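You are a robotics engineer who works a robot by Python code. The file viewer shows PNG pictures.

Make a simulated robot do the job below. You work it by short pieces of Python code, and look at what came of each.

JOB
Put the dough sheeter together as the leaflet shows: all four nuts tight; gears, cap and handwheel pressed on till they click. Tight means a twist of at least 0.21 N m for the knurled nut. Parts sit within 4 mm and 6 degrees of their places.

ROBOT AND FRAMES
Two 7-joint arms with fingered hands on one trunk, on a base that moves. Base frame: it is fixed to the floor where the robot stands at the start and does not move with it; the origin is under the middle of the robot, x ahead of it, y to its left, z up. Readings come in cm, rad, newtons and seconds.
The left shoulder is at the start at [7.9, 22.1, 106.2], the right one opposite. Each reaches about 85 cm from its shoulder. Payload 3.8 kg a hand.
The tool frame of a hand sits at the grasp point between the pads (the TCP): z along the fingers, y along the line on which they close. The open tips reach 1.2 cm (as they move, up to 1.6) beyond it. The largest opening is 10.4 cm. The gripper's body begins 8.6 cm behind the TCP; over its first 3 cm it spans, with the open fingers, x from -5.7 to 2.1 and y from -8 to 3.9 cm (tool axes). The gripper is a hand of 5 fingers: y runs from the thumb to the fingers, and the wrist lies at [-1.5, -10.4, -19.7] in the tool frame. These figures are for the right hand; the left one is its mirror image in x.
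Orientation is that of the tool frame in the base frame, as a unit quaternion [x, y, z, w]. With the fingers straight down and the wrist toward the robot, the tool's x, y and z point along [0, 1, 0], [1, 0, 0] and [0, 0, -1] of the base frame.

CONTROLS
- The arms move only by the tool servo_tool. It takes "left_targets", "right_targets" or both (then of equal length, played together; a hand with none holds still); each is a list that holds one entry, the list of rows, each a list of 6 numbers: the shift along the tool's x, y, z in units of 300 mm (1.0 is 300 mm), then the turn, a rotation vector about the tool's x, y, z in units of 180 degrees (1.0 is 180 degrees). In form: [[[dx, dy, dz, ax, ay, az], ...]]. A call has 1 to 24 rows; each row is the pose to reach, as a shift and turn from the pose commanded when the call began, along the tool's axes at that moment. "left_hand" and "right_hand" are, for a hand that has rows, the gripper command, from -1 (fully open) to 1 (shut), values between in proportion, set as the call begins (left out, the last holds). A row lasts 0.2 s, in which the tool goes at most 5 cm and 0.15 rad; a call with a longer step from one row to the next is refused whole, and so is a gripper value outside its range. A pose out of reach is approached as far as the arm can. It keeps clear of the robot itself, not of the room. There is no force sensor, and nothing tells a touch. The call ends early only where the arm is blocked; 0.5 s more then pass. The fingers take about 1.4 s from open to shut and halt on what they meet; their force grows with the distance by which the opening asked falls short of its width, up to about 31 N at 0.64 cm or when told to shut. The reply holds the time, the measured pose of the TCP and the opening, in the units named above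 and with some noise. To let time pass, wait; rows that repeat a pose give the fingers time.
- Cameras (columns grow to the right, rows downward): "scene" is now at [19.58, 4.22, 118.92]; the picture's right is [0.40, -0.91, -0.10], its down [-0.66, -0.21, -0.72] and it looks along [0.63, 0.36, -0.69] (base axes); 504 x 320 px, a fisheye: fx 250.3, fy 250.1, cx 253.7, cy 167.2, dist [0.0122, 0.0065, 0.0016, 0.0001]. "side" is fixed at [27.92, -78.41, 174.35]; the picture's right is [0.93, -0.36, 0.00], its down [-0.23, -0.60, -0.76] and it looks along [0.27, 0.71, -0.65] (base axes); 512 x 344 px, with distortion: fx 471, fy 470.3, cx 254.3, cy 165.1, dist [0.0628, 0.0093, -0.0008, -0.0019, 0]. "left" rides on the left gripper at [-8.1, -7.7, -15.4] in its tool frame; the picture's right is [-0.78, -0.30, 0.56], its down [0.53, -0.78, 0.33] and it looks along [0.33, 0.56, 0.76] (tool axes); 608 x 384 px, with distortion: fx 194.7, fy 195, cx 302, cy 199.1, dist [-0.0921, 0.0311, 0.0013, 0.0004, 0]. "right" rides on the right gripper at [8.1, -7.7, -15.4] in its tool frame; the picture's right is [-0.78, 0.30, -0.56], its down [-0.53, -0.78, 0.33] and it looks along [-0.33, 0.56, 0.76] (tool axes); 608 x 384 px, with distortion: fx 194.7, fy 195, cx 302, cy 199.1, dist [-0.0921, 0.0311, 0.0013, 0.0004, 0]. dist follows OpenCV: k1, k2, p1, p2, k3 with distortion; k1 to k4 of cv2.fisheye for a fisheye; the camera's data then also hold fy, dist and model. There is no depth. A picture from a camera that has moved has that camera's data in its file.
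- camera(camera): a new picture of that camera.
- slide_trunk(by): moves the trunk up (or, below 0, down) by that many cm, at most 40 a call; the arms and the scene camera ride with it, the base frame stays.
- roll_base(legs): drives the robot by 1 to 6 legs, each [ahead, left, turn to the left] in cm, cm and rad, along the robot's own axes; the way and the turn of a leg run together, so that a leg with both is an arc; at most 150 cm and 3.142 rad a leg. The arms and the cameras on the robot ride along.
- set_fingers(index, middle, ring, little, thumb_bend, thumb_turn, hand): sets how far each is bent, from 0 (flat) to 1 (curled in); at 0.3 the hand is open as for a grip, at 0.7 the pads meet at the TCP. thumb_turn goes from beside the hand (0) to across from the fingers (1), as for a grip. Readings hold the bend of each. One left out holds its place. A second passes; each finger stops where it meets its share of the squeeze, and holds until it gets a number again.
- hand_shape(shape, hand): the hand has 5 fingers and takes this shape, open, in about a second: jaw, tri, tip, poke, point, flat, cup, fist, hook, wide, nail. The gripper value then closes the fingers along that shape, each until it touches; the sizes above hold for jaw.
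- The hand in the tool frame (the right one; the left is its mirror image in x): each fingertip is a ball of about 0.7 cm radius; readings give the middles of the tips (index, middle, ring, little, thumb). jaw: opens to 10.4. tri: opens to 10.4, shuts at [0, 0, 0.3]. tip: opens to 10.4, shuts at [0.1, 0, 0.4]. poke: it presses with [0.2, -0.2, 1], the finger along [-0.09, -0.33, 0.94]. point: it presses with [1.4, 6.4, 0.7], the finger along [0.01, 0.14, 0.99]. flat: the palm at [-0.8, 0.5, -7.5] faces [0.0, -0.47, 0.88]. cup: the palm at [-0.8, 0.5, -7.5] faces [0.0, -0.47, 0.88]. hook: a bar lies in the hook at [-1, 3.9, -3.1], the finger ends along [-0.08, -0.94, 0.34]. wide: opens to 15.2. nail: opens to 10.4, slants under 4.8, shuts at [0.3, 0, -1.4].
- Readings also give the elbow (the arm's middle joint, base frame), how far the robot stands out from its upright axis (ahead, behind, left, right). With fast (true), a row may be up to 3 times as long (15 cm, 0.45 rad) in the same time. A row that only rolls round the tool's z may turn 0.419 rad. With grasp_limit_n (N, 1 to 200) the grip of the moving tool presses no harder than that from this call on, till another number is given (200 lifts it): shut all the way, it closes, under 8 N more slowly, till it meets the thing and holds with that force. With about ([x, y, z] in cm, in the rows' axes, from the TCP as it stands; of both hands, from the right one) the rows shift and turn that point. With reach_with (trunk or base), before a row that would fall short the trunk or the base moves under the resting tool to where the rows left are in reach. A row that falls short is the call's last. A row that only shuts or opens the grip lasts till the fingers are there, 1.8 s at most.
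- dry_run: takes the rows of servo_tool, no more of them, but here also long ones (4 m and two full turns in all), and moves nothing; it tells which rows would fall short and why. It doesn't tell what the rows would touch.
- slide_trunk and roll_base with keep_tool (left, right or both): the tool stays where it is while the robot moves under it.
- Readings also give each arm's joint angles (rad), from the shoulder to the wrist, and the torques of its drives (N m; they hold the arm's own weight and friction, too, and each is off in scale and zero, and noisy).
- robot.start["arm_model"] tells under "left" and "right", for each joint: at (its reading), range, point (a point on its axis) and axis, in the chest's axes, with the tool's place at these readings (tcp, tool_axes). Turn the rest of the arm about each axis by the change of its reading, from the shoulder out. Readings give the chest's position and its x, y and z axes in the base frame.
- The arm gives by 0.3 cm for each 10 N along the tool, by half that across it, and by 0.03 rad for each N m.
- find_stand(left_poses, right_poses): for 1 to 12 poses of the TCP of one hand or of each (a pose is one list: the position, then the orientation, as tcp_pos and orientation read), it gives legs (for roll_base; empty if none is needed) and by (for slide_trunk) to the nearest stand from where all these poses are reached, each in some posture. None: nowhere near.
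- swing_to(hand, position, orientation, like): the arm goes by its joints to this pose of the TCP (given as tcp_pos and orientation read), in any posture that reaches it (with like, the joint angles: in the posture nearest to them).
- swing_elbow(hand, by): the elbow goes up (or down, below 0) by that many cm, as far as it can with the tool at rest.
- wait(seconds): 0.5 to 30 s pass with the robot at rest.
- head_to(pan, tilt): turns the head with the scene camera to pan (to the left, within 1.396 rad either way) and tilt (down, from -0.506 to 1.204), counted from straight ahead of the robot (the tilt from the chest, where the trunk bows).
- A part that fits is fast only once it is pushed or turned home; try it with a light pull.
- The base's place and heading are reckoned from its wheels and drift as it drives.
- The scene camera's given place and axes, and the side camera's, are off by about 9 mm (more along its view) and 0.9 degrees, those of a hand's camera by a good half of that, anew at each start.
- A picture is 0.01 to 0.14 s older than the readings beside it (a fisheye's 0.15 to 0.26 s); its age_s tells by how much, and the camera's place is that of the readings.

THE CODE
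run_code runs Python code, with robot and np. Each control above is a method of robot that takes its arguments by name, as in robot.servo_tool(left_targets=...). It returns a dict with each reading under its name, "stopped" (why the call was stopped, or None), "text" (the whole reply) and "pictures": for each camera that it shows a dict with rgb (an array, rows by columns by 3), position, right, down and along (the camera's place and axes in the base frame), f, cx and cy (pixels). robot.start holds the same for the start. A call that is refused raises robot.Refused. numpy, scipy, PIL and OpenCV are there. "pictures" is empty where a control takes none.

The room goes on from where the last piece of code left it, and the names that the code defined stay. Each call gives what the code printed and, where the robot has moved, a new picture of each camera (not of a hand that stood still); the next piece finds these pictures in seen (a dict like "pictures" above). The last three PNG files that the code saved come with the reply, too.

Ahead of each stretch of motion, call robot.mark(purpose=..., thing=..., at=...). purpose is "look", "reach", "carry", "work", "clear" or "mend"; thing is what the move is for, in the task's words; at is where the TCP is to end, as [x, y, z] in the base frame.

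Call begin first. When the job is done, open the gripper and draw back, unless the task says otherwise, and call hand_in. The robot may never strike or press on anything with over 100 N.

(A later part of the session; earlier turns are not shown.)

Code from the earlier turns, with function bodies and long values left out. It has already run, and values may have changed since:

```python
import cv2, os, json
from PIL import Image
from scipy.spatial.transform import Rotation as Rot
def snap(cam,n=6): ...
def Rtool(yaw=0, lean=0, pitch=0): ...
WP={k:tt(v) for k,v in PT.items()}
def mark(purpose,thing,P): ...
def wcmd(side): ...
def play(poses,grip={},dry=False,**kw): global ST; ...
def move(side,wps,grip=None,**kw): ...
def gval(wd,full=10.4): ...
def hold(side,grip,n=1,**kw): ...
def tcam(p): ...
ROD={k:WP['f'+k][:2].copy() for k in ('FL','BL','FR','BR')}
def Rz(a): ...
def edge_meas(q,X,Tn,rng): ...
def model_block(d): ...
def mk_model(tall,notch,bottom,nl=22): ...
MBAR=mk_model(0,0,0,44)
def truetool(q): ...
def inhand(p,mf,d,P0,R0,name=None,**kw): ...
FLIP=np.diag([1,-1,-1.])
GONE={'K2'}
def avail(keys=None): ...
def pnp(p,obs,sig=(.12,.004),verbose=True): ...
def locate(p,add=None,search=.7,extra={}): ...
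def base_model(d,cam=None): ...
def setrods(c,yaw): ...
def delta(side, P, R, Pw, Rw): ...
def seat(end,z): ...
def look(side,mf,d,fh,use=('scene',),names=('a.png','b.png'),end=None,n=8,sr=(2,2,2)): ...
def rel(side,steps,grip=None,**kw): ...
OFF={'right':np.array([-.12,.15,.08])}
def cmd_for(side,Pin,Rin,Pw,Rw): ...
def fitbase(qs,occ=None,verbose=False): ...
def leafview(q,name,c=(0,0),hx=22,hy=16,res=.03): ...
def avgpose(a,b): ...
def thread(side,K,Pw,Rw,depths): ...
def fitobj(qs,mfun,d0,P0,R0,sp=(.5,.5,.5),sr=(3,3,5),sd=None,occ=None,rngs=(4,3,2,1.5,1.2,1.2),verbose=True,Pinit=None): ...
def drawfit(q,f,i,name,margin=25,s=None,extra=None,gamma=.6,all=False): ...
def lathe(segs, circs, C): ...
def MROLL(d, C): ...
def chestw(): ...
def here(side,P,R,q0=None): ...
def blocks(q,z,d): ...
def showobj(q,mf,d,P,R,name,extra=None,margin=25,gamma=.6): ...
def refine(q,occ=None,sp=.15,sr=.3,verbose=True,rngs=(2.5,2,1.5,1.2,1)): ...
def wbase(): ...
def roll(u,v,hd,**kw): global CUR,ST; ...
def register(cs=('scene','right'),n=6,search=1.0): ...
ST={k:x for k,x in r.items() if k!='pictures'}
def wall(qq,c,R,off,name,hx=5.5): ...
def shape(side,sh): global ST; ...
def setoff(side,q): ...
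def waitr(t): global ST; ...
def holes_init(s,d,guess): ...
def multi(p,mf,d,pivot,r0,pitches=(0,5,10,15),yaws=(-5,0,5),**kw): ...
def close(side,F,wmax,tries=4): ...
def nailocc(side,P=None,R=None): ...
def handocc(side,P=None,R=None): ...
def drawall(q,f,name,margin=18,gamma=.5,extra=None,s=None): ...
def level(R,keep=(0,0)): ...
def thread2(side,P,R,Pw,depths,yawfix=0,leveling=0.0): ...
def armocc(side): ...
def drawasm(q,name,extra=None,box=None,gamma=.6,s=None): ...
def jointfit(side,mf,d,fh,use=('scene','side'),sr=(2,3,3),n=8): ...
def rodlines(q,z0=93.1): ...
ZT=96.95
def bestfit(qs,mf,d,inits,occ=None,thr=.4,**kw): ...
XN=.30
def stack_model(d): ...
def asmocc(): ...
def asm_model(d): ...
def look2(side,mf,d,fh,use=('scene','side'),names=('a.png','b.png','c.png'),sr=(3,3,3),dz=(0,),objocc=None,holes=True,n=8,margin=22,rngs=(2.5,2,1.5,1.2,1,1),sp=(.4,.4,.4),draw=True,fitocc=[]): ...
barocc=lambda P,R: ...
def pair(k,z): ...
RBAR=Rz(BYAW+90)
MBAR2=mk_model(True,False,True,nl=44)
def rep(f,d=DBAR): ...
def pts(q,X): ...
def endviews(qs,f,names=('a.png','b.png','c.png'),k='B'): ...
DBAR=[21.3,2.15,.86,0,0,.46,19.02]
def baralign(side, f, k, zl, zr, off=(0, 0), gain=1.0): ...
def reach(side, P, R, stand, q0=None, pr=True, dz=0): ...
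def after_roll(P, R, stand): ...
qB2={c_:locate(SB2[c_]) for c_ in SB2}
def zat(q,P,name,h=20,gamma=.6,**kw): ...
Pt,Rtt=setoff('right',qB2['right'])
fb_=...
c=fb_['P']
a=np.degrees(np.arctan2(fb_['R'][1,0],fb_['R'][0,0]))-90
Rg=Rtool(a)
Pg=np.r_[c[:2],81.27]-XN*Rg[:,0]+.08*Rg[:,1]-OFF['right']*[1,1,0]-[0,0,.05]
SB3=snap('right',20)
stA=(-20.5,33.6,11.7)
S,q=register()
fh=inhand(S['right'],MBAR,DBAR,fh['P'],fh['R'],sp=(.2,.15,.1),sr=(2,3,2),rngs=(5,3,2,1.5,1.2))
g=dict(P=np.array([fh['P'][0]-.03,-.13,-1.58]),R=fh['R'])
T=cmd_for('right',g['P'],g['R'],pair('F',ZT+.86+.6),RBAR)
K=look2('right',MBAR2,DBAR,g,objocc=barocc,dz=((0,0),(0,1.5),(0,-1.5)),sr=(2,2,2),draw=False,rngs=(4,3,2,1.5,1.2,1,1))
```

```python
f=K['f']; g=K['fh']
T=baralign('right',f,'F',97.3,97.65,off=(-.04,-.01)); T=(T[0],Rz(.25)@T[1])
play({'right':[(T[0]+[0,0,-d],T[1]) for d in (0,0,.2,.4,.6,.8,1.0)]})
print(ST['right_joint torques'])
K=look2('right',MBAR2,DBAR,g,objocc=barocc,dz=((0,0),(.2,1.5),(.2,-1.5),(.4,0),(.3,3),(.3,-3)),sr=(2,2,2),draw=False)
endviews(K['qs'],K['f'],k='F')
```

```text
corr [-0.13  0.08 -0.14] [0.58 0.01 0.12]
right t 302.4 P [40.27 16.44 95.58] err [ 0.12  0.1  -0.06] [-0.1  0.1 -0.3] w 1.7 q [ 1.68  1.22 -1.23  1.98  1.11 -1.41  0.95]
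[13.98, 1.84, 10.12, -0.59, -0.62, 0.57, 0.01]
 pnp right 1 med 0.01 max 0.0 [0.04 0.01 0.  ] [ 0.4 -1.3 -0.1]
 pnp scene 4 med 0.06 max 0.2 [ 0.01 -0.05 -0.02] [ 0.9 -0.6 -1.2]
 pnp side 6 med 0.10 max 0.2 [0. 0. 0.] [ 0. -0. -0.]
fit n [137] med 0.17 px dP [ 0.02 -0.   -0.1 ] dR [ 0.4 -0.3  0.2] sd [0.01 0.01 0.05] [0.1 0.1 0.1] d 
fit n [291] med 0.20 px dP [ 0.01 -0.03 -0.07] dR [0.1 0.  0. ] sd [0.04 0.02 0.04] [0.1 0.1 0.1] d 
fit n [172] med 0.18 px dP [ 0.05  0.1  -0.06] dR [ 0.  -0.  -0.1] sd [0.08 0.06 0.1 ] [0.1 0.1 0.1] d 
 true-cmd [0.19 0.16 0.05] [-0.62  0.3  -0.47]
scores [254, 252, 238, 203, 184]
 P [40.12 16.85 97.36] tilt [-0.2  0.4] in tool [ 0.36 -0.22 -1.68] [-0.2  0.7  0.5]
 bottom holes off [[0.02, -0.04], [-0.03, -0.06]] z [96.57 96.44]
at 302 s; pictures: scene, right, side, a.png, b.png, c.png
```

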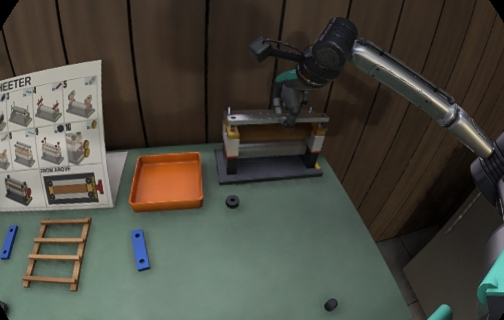

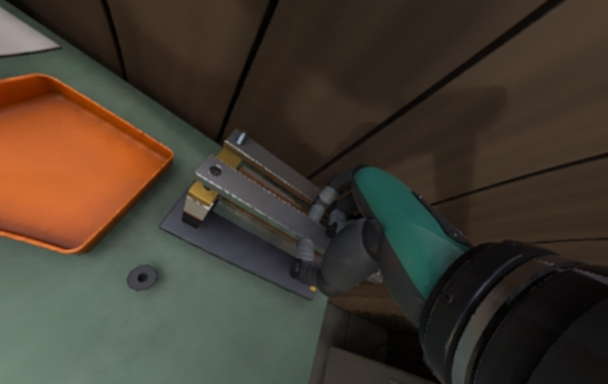

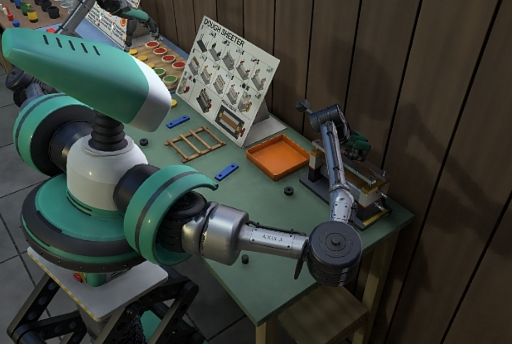

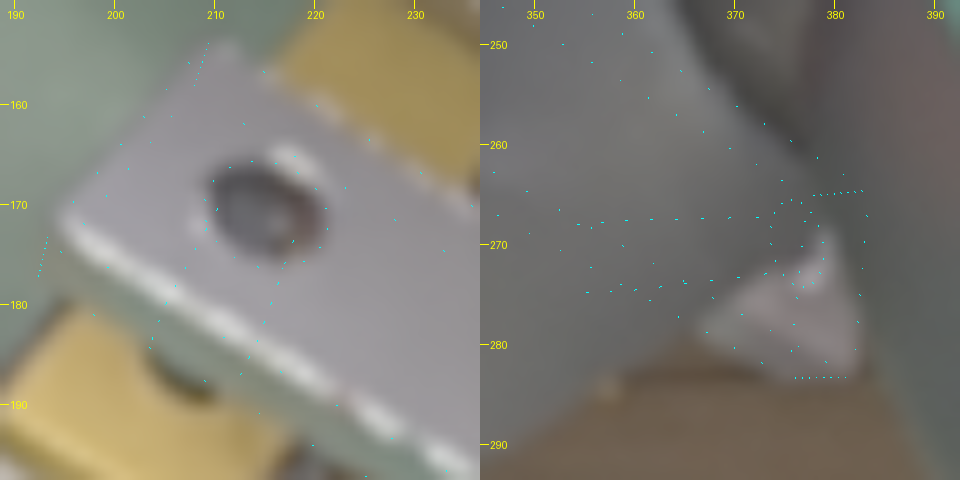

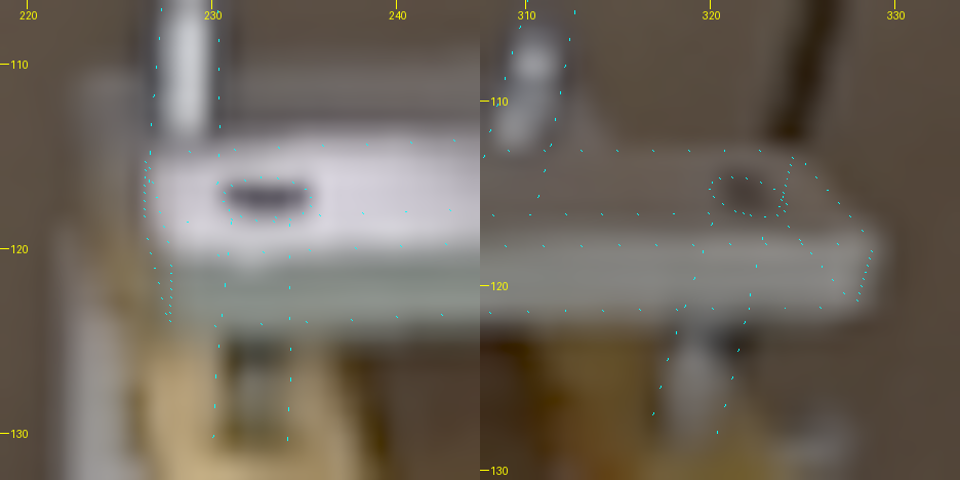

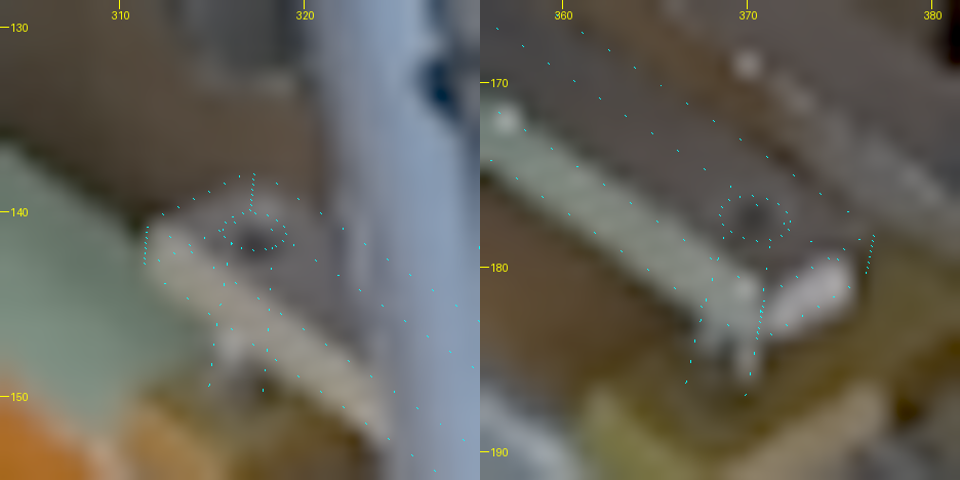

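```python
g=K['fh']
rel('right',[[-.01,.02,-d] for d in (.25,.55,.85,1.1,1.35,1.55,1.7)])
print(ST['right_joint torques'])
K=look2('right',MBAR2,DBAR,g,objocc=barocc,dz=((0,0),(0,1.5),(0,-1.5),(.3,-2),(.3,2),(.5,0)),sr=(2,2,2),draw=False)
endviews(K['qs'],K['f'],k='F')
```

```text
right t 304.7 P [40.25 16.33 94.14] err [ 0.11 -0.03  0.2 ] [-0.1  0.1 -0.3] w 1.7 q [ 1.65  1.23 -1.24  1.98  1.08 -1.37  0.96]
[14.33, 3.01, 10.6, -1.19, -0.74, 0.32, -0.12]
 pnp right 1 med 0.02 max 0.0 [ 0.   -0.12 -0.01] [-3.1 -0.1  0.1]
 pnp scene 4 med 0.06 max 0.2 [-0.   -0.04 -0.01] [ 0.7 -0.7 -1.5]
 pnp side 6 med 0.10 max 0.2 [0. 0. 0.] [ 0. -0. -0.]
fit n [136] med 0.17 px dP [ 0.03 -0.01  0.1 ] dR [ 0.3 -0.2  0.2] sd [0.01 0.01 0.05] [0.1 0.1 0.1] d 
fit n [270] med 0.23 px dP [-0.01 -0.03 -0.05] dR [ 0.   0.1 -0. ] sd [0.05 0.02 0.04] [0.1 0.1 0.1] d 
fit n [169] med 0.18 px dP [ 0.04  0.1  -0.05] dR [-0.  -0.  -0.1] sd [0.08 0.06 0.1 ] [0.1 0.1 0.1] d 
 true-cmd [0.23 0.15 0.04] [-0.73  0.32 -0.42]
scores [278, 276, 275, 201, 153]
 P [40.17 16.87 95.55] tilt [0.7 0.6] in tool [ 0.36 -0.19 -1.57] [0.6 0.8 0.6]
 bottom holes off [[0.07, -0.02], [-0.02, -0.04]] z [94.78 94.6 ]
at 305 s; pictures: scene, right, side, a.png, b.png, c.png
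```

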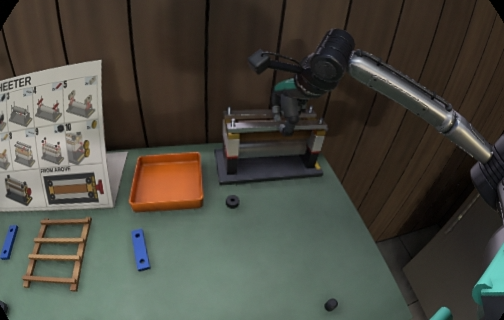

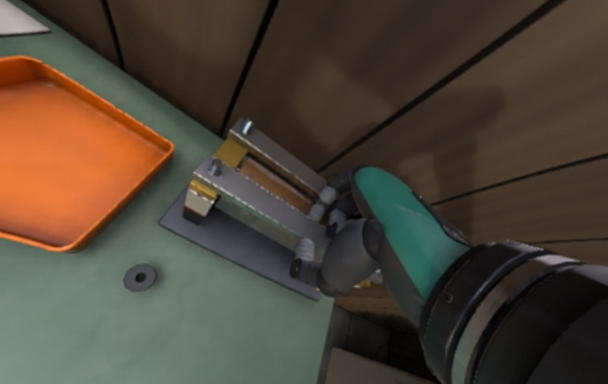

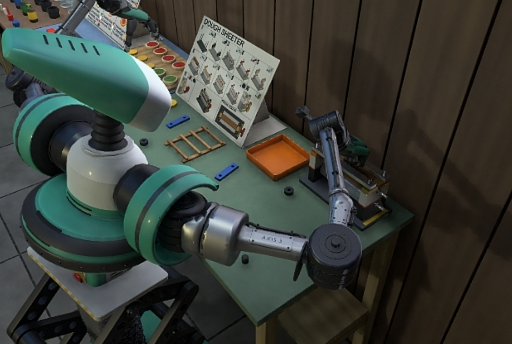

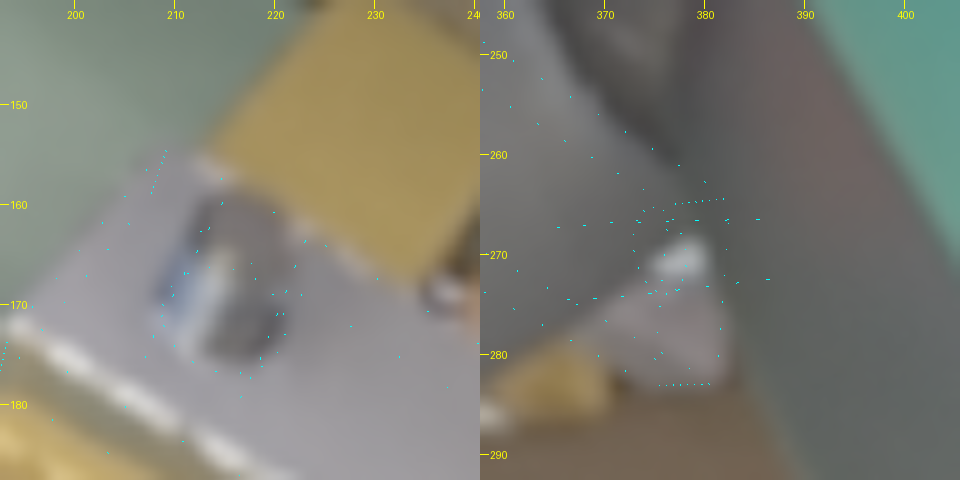

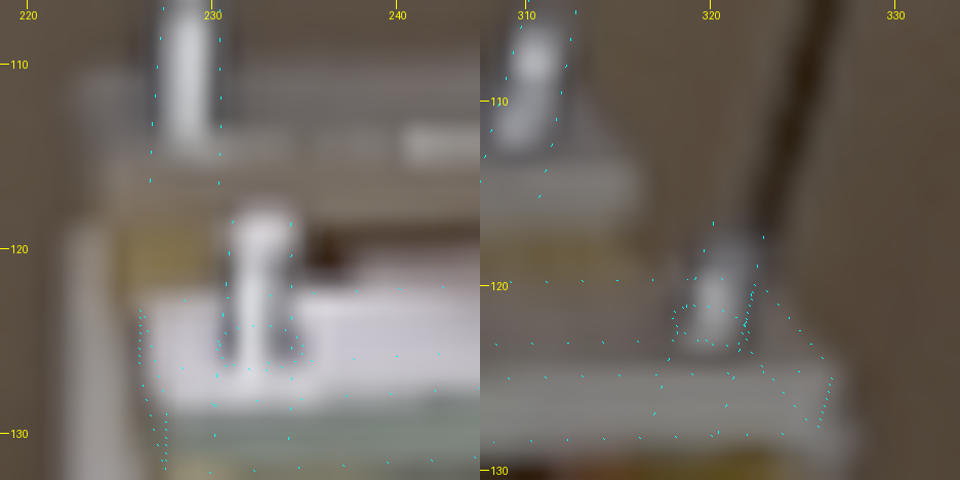

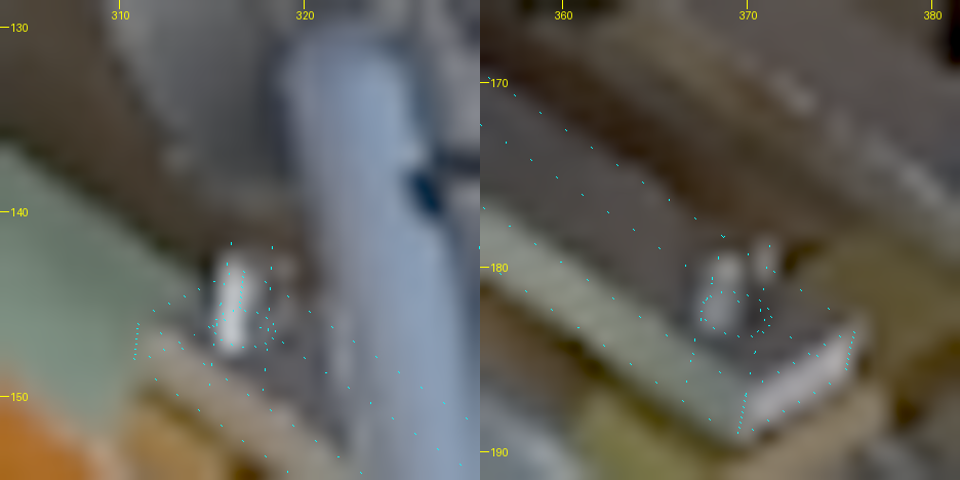

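```python
P0,R0=wcmd('right'); mark('clear','long bar',P0+[0,0,5])
hold('right',gval(3.0))
rel('right',[[0,0,1.2],[0,0,3.2],[-.8,0,5]])
S={c_:snap(c_,16) for c_ in ('right','scene','side')}
q={c_:locate(S[c_]) for c_ in S}
EXOCC=barocc(pair('B',95.15),RBAR)+barocc(pair('F',95.15),RBAR)
Pt,Rtt=truetool(q['right']); oc=asmocc()+handocc('right',Pt,Rtt)+EXOCC
qs=[refine(q[c_],oc+(armocc('right') if c_!='right' else []),sp=.15,sr=.15,verbose=False) for c_ in S]
for k in 'BF':
    f=bestfit(qs,MBAR2,DBAR,[(pair(k,z),RBAR) for z in (95.0,95.3)],occ=handocc('right',Pt,Rtt)+armocc('right'),sp=(.08,.08,.3),sr=(.5,1,.3),rngs=(2,1.5,1.2,1)); rep(f,DBAR)
drawall(qs[1],f,'b.png',margin=12)
def MNUT(d,C):
    r,h,rh=d
    return lathe([(r,-h,0,5)],[(r,0,1,32,1),(r,-h,-1,32,1),(rh,0,1,16,0)],C)
MNUT.vd=True
fn=fitobj([q[c_] for c_ in S],MNUT,[1.3,1.45,.42],WP['N4'],np.eye(3),sp=(.2,.2,.05),sr=(.1,.1,.01),sd=[.1,.05,.1],rngs=(3,2,1.5,1.2))
print(fn['P']); DN=fn['d']
drawfit(q['right'],fn,0,'a.png',margin=10,gamma=.45)
```

```text
right t 306.2 P [40.4  16.27 94.04] err [ 0.26 -0.1   0.1 ] [-0.1  0.1 -0.3] w 3.01 q [ 1.64  1.23 -1.24  1.98  1.08 -1.37  0.96]
right t 307.5 P [39.62 16.28 98.95] err [ 0.29 -0.08  0.01] [-0.1  0.1 -0.3] w 3.01 q [ 1.77  1.22 -1.23  1.97  1.17 -1.47  0.93]
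 pnp right 1 med 0.01 max 0.0 [-0.02 -0.03 -0.  ] [-1.1  0.7  0.1]
 pnp scene 4 med 0.05 max 0.2 [-0.02 -0.07  0.02] [ 0.7 -0.7 -1. ]
 pnp side 6 med 0.10 max 0.2 [0. 0. 0.] [ 0. -0.  0.]
scores [279, 275]
   [45.73 16.93 95.21] [-0.9 -0.1] [[0.04, 0.01], [-0.02, -0.01]] z [94.34 94.35]
scores [244, 243]
   [40.17 16.85 95.25] [ 0.  -0.3] [[0.09, -0.02], [-0.03, -0.05]] z [94.34 94.44]
fit n [58, 73, 73] med 0.17 px dP [ 0.02 -0.03  0.02] dR [-0.  0.  0.] sd [0.01 0.01 0.02] [0.1 0.1 0. ] d [1.38 1.34 0.47]
[31.375 27.241 83.603]
at 307 s; pictures: scene, right, side, b.png, a.png
```

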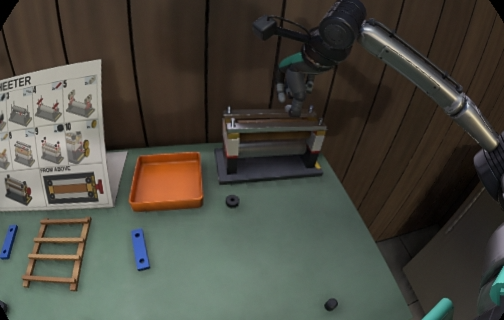

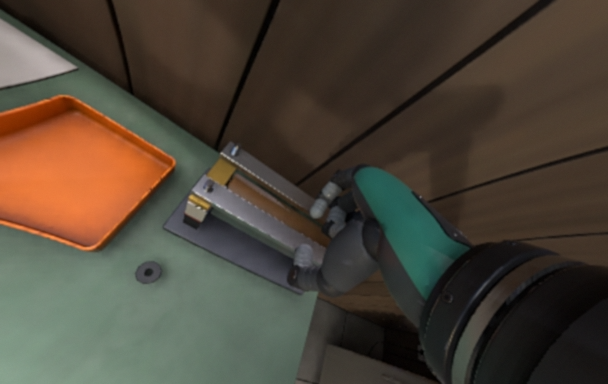

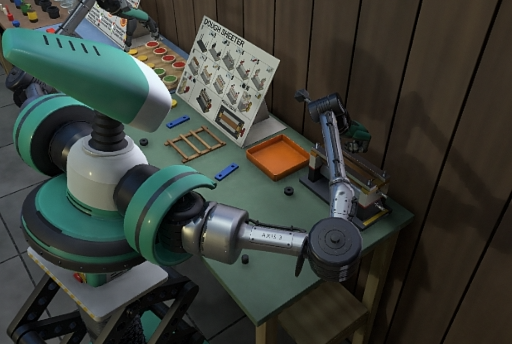

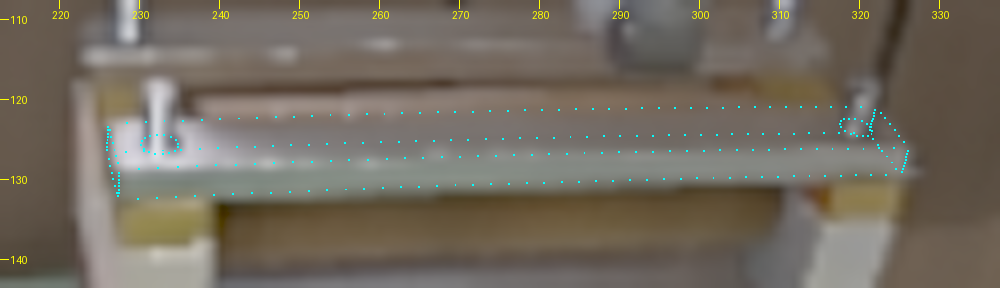

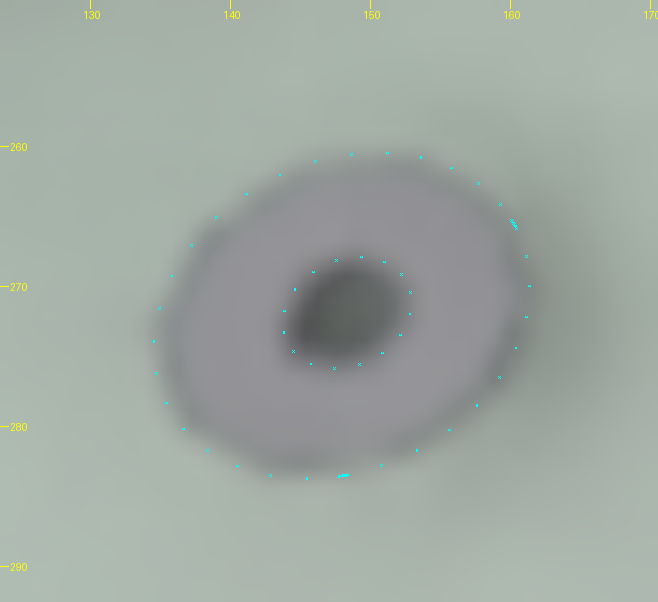

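```python
ZB=95.22; DN=[1.38,1.42,.45]
c=fn['P'].copy(); Rg=Rtool(92); Pg=np.r_[c[:2],83.35]
mark('reach','nut',Pg)
shape('right','tri')
P0,R0=wcmd('right')
move('right',[(P0+[-7,4,.3],Rtool(30)),(Pg+[-.6,0,10],Rtool(85)),(Pg+[0,0,3.6],Rg,.7)],grip=gval(4.0))
S={c_:snap(c_,8) for c_ in ('right','scene','side')}
q={c_:locate(S[c_]) for c_ in S}
Pt,Rtt=setoff('right',q['right'])
fn=fitobj([q[c_] for c_ in S],MNUT,DN,c,np.eye(3),sp=(.2,.2,.05),sr=(.1,.1,.01),occ=handocc('right',Pt,Rtt)+armocc('right'),rngs=(3,2,1.5,1.2))
print(fn['P'],Rtt.T@(fn['P']-Pt),ST['right_fingertips'])
drawfit(q['right'],fn,0,'a.png',margin=25,gamma=.45)
for k in ROD:
    for yw in (95,60,0,-45,-70,-100):
        qq,ep,er=reach('right',np.r_[ROD[k],96.4],Rtool(yw),(*wbase()[:2],np.degrees(wbase()[2])),pr=False); print(k,yw,round(ep,1),round(er,2),qq.round(1))
```

```text
right t 312.3 P [31.59 27.17 86.93] err [ 0.22 -0.07 -0.02] [-0.2  0.  -0.2] w 3.99 q [ 1.47  1.1  -1.23  1.84  1.87 -1.17 -0.74]
 pnp right 4 med 0.09 max 0.9 [-0.11 -0.06 -0.06] [-1.9  4.6  0.1]
 pnp scene 4 med 0.03 max 0.1 [ 0.02 -0.05 -0.01] [ 0.8 -0.6 -1.3]
 pnp side 6 med 0.10 max 0.2 [0. 0. 0.] [ 0. -0.  0.]
 off [0.09 0.01 0.03] [-0.05  0.13 -0.16]
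fit n [58, 73, 69] med 0.20 px dP [-0.01  0.02 -0.  ] dR [-0.  0.  0.] sd [0.02 0.01 0.03] [0.1 0.1 0. ] d 
[31.362 27.256 83.599] [0.094 0.014 3.382] [[0.93, 2.72, 0.4], [-0.91, 2.79, 0.38], [-2.36, -0.67, -5.57], [-3.58, -0.75, -6.23], [0.03, -2.79, 0.3]]
FL 95 0.0 0.0 [ 1.6  0.8 -1.1  1.4  1.9 -1.5 -0.9]
FL 60 0.0 0.0 [ 1.6  1.  -1.1  1.7  1.6 -1.2 -0.2]
FL 0 0.0 0.0 [ 1.9  0.9 -1.4  1.9  1.1 -1.5  1.2]
FL -45 0.0 0.0 [ 2.2  0.7 -1.8  1.7  1.3 -1.8  1.9]
FL -70 0.0 0.0 [ 2.3  0.5 -2.   1.5  1.5 -1.9  2.3]
FL -100 2.2 0.65 [ 2.2  0.4 -1.9  1.2  1.7 -2.  -3. ]
BL 95 0.0 0.0 [ 1.7  0.6 -1.1  1.   1.9 -1.6 -1.1]
BL 60 0.0 0.0 [ 1.7  0.8 -1.1  1.4  1.6 -1.3 -0.3]
BL 0 0.0 0.0 [ 1.8  0.8 -1.4  1.7  1.1 -1.4  1. ]
BL -45 0.0 0.0 [ 2.1  0.6 -1.8  1.4  1.2 -1.7  1.8]
BL -70 0.0 0.0 [ 2.1  0.4 -1.9  1.2  1.4 -1.9  2.1]
BL -100 2.9 0.87 [ 2.1  0.2 -2.   0.8  1.6 -2.  -3. ]
FR 95 0.0 0.0 [ 1.7  1.1 -1.1  1.2  2.  -1.7 -1.3]
FR 60 0.0 0.0 [ 1.5  1.3 -1.   1.6  1.9 -1.3 -0.6]
FR 0 0.0 0.0 [ 1.6  1.4 -1.1  1.9  1.2 -1.3  0.7]
FR -45 0.0 0.0 [ 1.9  1.2 -1.5  1.9  1.  -1.8  1.6]
FR -70 0.0 0.0 [ 2.2  1.  -1.8  1.7  1.2 -1.9  2. ]
FR -100 3.3 0.86 [ 2.4  0.8 -2.2  1.5  1.6 -2.  -3. ]
BR 95 0.0 0.0 [ 1.8  0.9 -1.2  0.8  2.  -1.8 -1.4]
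BR 60 0.0 0.0 [ 1.6  1.1 -1.   1.3  1.8 -1.4 -0.7]
BR 0 0.0 0.0 [ 1.7  1.3 -1.2  1.7  1.2 -1.3  0.6]
BR -45 0.0 0.0 [ 1.9  1.1 -1.5  1.6  1.  -1.7  1.5]
BR -70 0.0 0.0 [ 2.1  0.9 -1.8  1.4  1.1 -1.9  1.9]
BR -100 3.8 1.0 [ 2.3  0.7 -2.2  1.2  1.5 -1.9 -3. ]
at 312 s; pictures: scene, right, side, a.png
```

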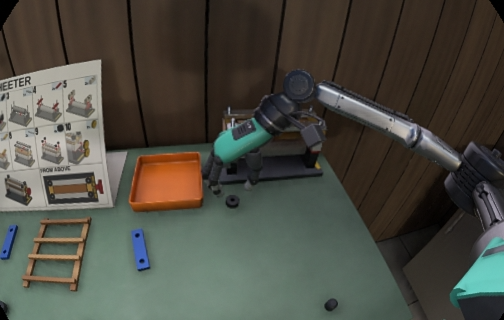

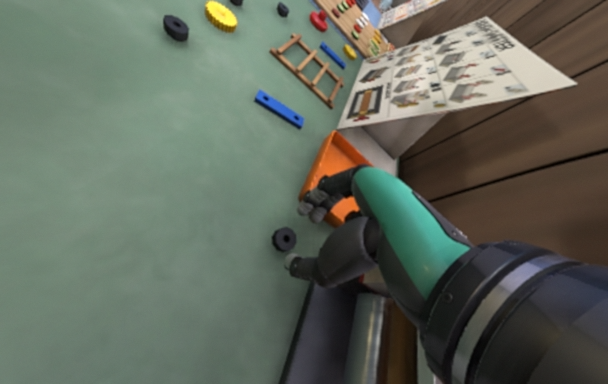

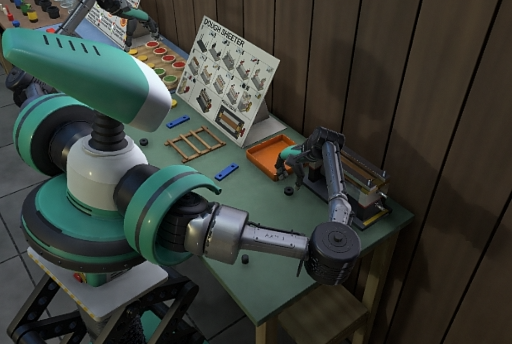

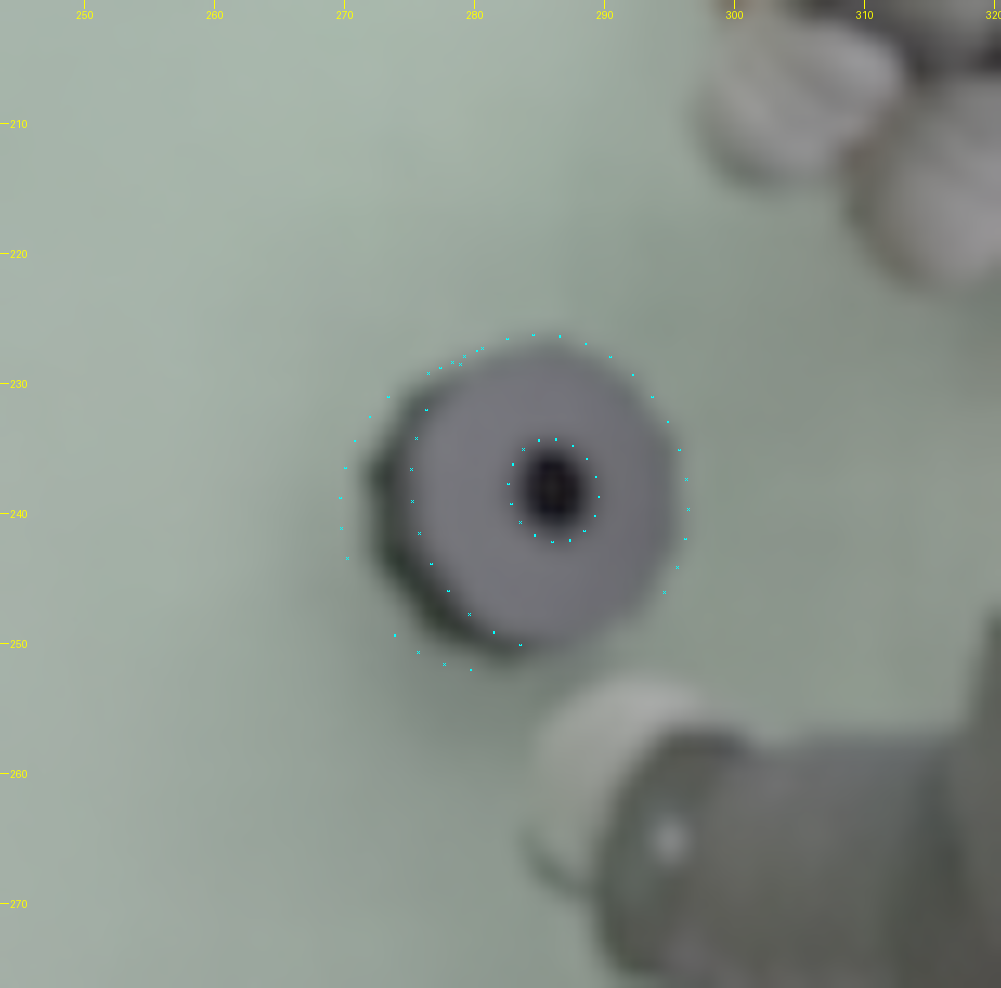

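```python
p=snap('scene',24); qq=locate(p); pr_=locate(snap('right',24))
def tile(items,name,n=2,sz=480):
    ims=[]
    for q_,P_,h,g_ in items:
        zat(q_,P_,'t.png',h,gamma=g_); ims.append(np.array(Image.open('t.png').convert('RGB').resize((sz,sz))))
    while len(ims)%n: ims.append(ims[0]*0)
    Image.fromarray(np.vstack([np.hstack(ims[i:i+n]) for i in range(0,len(ims),n)])).save(name)
tile([(qq,WP['N4']-[0,0,.5],12,.45),(pr_,WP['N3']-[0,0,.5],18,.45),(pr_,WP['N1']-[0,0,.5],12,.45),(qB2['side'],WP['N3']-[0,0,.5],10,.45)],'a.png')
tile([(qB2['right'],WP['N2']-[0,0,.5],14,.45),(qB2['scene'],WP['N2']-[0,0,.5],12,.45),(pr_,WP['G1']-[0,0,.5],24,.6),(qB2['scene'],WP['G1']-[0,0,.5],18,.6)],'b.png')
```

```text
pnp scene 4 med 0.03 max 0.1 [ 0.02 -0.05 -0.01] [ 0.8 -0.5 -1.3]
 pnp right 4 med 0.08 max 0.9 [-0.11 -0.06 -0.06] [-1.9  4.5  0.1]
at 312 s; pictures: a.png, t.png, b.png
```

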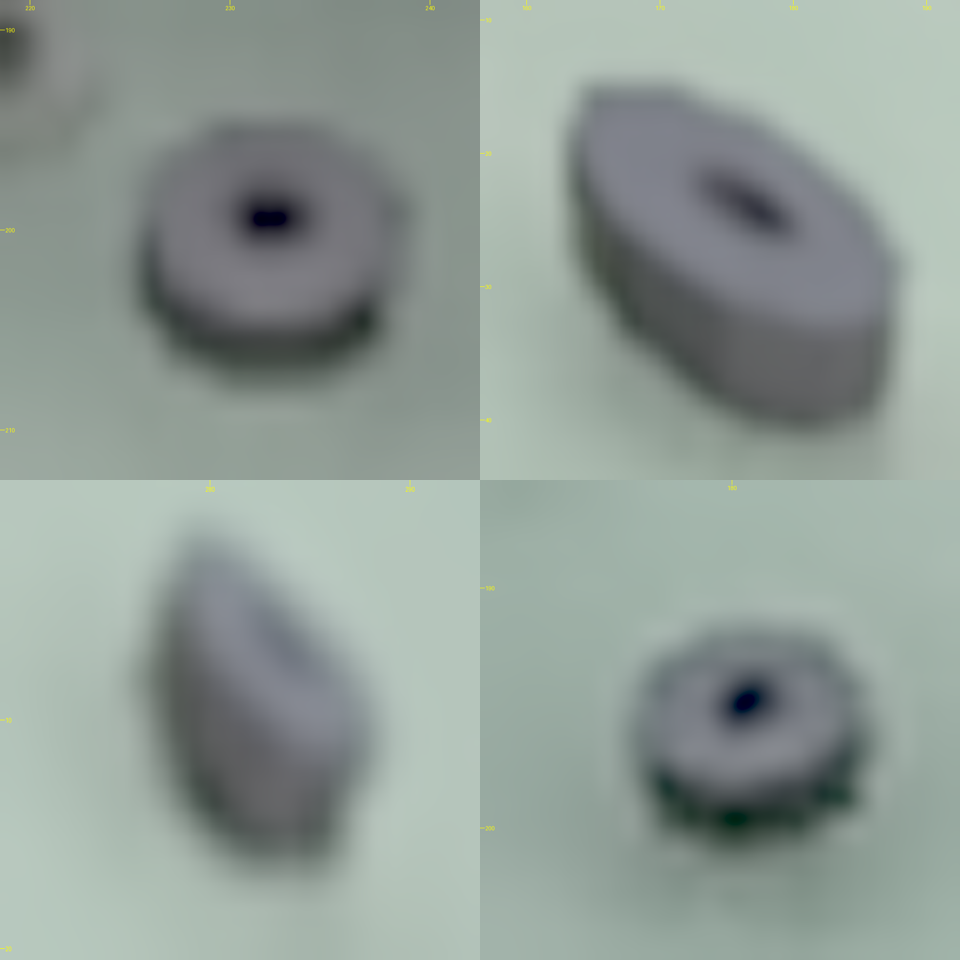

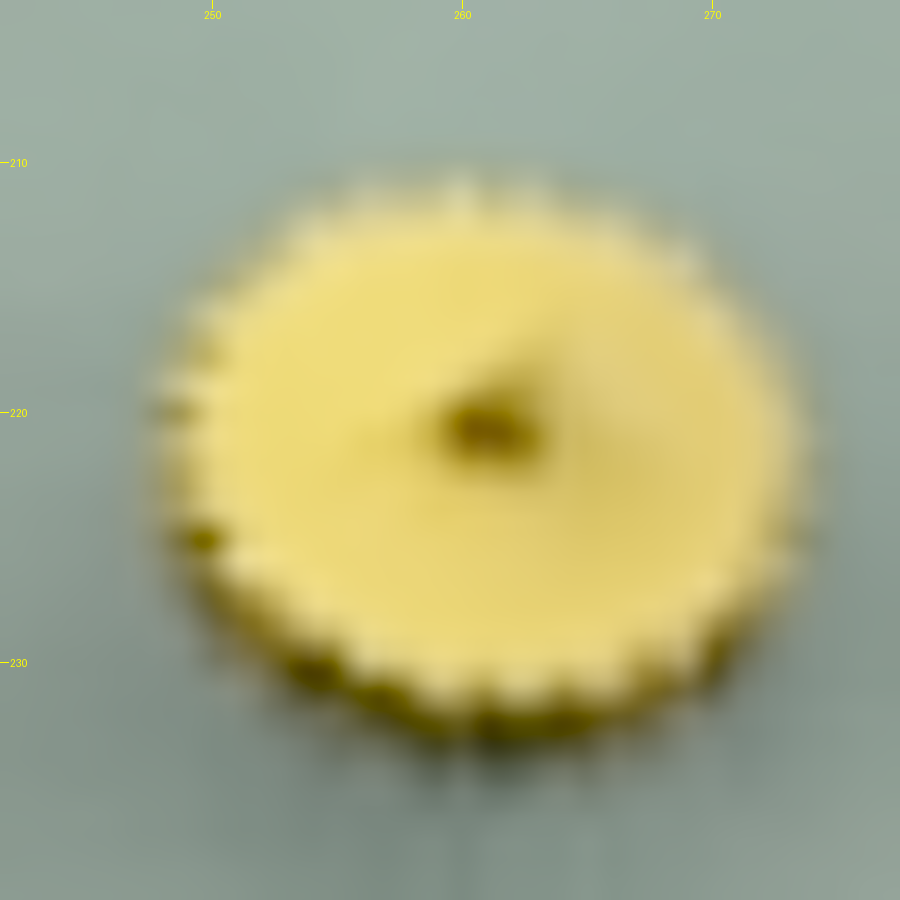

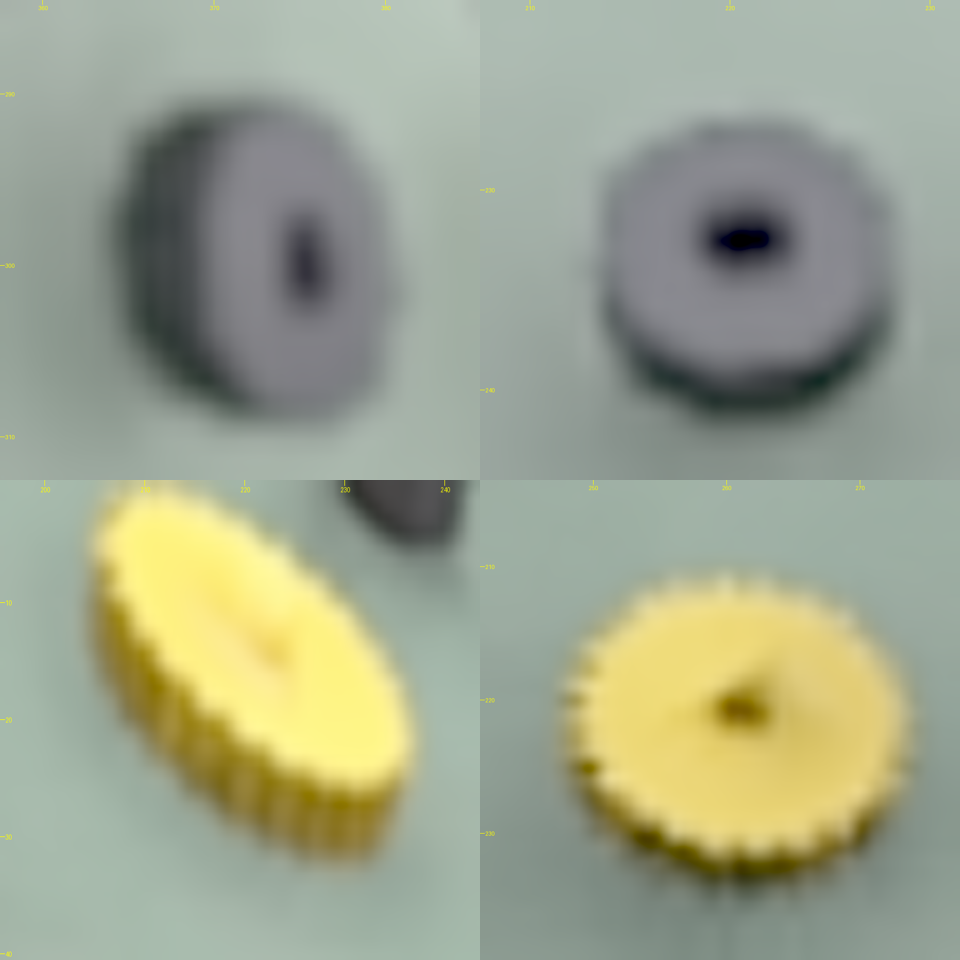

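```python
def nut_inhand(p,P0=(0,0,-.25),name=None,**kw):
    qq=tcam(p); f=fitobj([qq],MNUT,DN,np.array(P0,float),FLIP,occ=handocc('right'),**{**dict(sp=(.2,.2,.12),sr=(3,3,.01),rngs=(3,2,1.5,1.2,1)),**kw})
    print(' nut in tool',f['P'].round(2),np.degrees(Rot.from_matrix(FLIP.T@f['R']).as_rotvec()).round(1))
    if name: drawfit(qq,f,0,name,margin=22,gamma=.45)
    return f
P0,R0=wcmd('right'); e=Rtt.T@(fn['P']-Pt)
Pg=P0+R0@[e[0],e[1],0]; Pg[2]=83.34-OFF['right'][2]-.08
play({'right':[(Pg+[0,0,d],R0) for d in (2.6,1.3,.4,0)]})
close('right',14,2.75)
GONE.add('N4')
mark('carry','nut',np.r_[ROD['FL'],96.4])
rel('right',[[0,0,.5],[-.1,0,1.8],[-.3,0,4]])
fh=nut_inhand(snap('right',8),name='a.png'); print(ST['right_fingertips'],ST['right_gripper_width'])
```

```text
right t 313.3 P [31.37 27.33 83.29] err [0.09 0.08 0.06] [-0.1  0.  -0.2] w 3.99 q [ 1.44  1.1  -1.28  1.84  1.84 -1.09 -0.78]
right t 314.6 P [31.38 27.33 83.32] err [0.1  0.08 0.09] [-0.2  0.  -0.2] w 2.2 q [ 1.44  1.1  -1.28  1.84  1.84 -1.09 -0.78]
[[0.88, 1.6, 0.36], [-0.92, 1.49, 0.37], [-2.36, -0.67, -5.57], [-3.6, -0.91, -6.35], [-0.02, -1.86, 0.17]]
right t 315.7 P [31.11 27.18 87.27] err [ 0.13 -0.07  0.04] [-0.1 -0.1 -0.2] w 1.78 q [ 1.48  1.11 -1.24  1.87  1.87 -1.16 -0.73]
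fit n [35] med 0.17 px dP [ 0.01  0.15 -0.04] dR [1.1 1.2 0. ] sd [0.06 0.06 0.1 ] [1.8 1.4 0. ] d 
 nut in tool [ 0.01 -0.15 -0.21] [1.1 1.2 0. ]
[[0.81, 1.63, 0.43], [-1.06, 1.42, 0.37], [-2.45, -0.63, -6.46], [-3.62, -0.63, -6.99], [-0.01, -1.9, 0.35]] 1.78
at 316 s; pictures: scene, right, side, a.png
```

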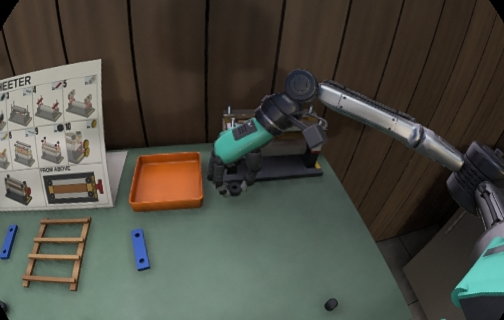

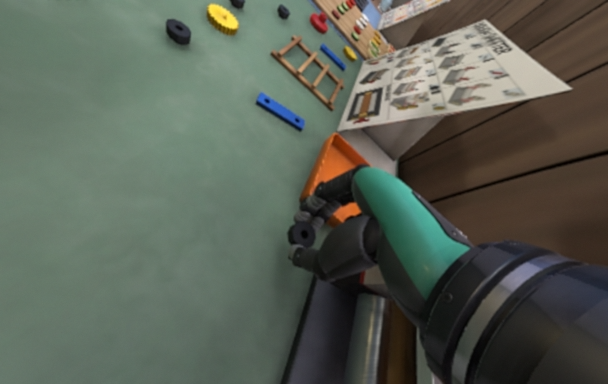

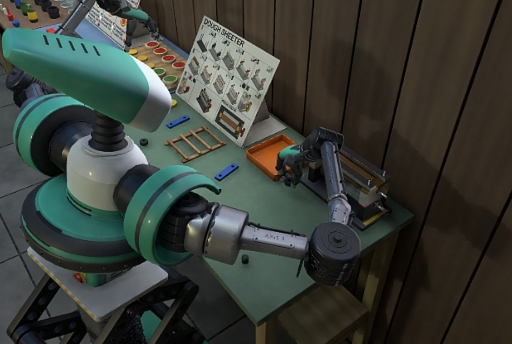

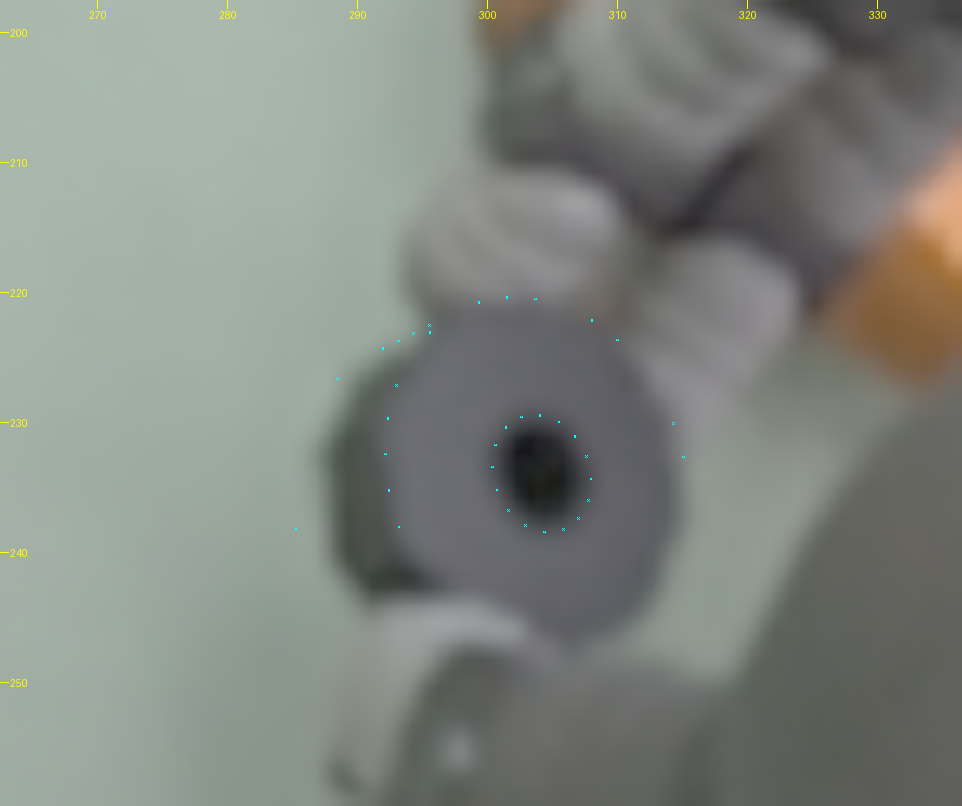

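```python
DN=[1.33,1.4,.44]
def looknut(k,g,names=('a.png',),dz=(0,),sd=None):
    S={c:snap(c,10) for c in ('right','scene','side')}; q={c:locate(S[c]) for c in S}
    Pt,Rtt=truetool(q['right']); ho=handocc('right',Pt,Rtt); Pn=Pt+Rtt@g['P']
    oc=asmocc()+ho+EXOCC+[(Pn-[0,0,.7],Pn-[0,0,.71],1.6)]
    qs=[refine(q[c],oc+(armocc('right') if c!='right' else []),sp=.15,sr=.15 if c!='right' else .25,verbose=False) for c in S]
    Pt,Rtt=truetool(qs[0]); Pc,Rc=wcmd('right'); print(' true-cmd',(Pt-Pc).round(2),np.degrees(Rot.from_matrix(Rtt@Rc.T).as_rotvec()).round(2))
    fh=nut_inhand(S['right'],g['P'])
    f=bestfit(qs,MNUT,DN,[(Pt+Rtt@fh['P']+[0,0,z],np.eye(3)) for z in dz],occ=ho+armocc('right'),rngs=(2.5,2,1.5,1.2,1),sr=(2,2,.01),sp=(.2,.2,.2),sd=sd)
    h1=Pt+Rtt@fh['P']
    print(' hand: off',(h1[:2]-ROD[k]).round(2),'top',h1[2].round(2),'| joint: off',(f['P'][:2]-ROD[k]).round(2),'top',f['P'][2].round(2),'tilt',np.degrees(f['R'][:2,2]).round(1),'in tool',(Rtt.T@(f['P']-Pt)).round(2),f['d'].round(2))
    ims=[]
    for i,q_ in enumerate(qs):
        zat(q_,np.r_[ROD[k],96.9],'t.png',(28,14,12)[i],gamma=.5,lines=rodlines(q_,95.3)+pts(q_,f['Xs'][i])); ims.append(np.array(Image.open('t.png').convert('RGB').resize((600,600))))
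    Image.fromarray(np.hstack(ims)).save(names[0]); os.remove('t.png')
    return dict(S=S,qs=qs,f=f,fh=fh,Pt=Pt,Rt=Rtt,h1=h1)
g=dict(P=np.array([0,-.15,-.22]))
OFF['right']=np.array([.08,.05,.1]); Rn=Rtool(92)
Pc=np.r_[ROD['FL'],ZT+1.4+.45]-Rn@g['P']-OFF['right']
P0,R0=wcmd('right')
move('right',[(P0+[.3,0,11],Rn),(Pc+[-2.5,0,1.5],Rn),(Pc+[0,0,.7],Rn,.6),(Pc,Rn,.3)],v=3,rnd=.6)
K=looknut('FL',g,sd=[.05,.05,.03])
```

```text
right t 318.2 P [40.01 26.36 98.46] err [ 0.03 -0.15 -0.02] [-0.2  0.  -0.2] w 1.73 q [ 1.74  0.86 -1.18  1.38  1.96 -1.48 -0.83]
 pnp right 4 med 0.03 max 0.1 [0.02 0.02 0.01] [-2.7 -1.6 -1.3]
 pnp scene 3 med 0.05 max 0.1 [-0.03 -0.08  0.03] [ 0.9 -0.4 -1.9]
 pnp side 5 med 0.12 max 0.2 [0. 0. 0.] [ 0. -0. -0.]
 true-cmd [ 0.05 -0.07  0.11] [-0.28 -0.05 -0.22]
fit n [39] med 0.11 px dP [-0.   -0.04 -0.  ] dR [-2.2  0.5  0. ] sd [0.05 0.06 0.1 ] [1.7 1.5 0. ] d 
 nut in tool [-0.   -0.11 -0.22] [-2.2  0.5  0. ]
scores [64]
 hand: off [-0.03 -0.08] top 98.81 | joint: off [-0.02 -0.07] top 98.77 tilt [-0.1 -0.8] in tool [-0.01 -0.1  -0.19] [1.34 1.39 0.44]
at 318 s; pictures: scene, right, side, a.png
```

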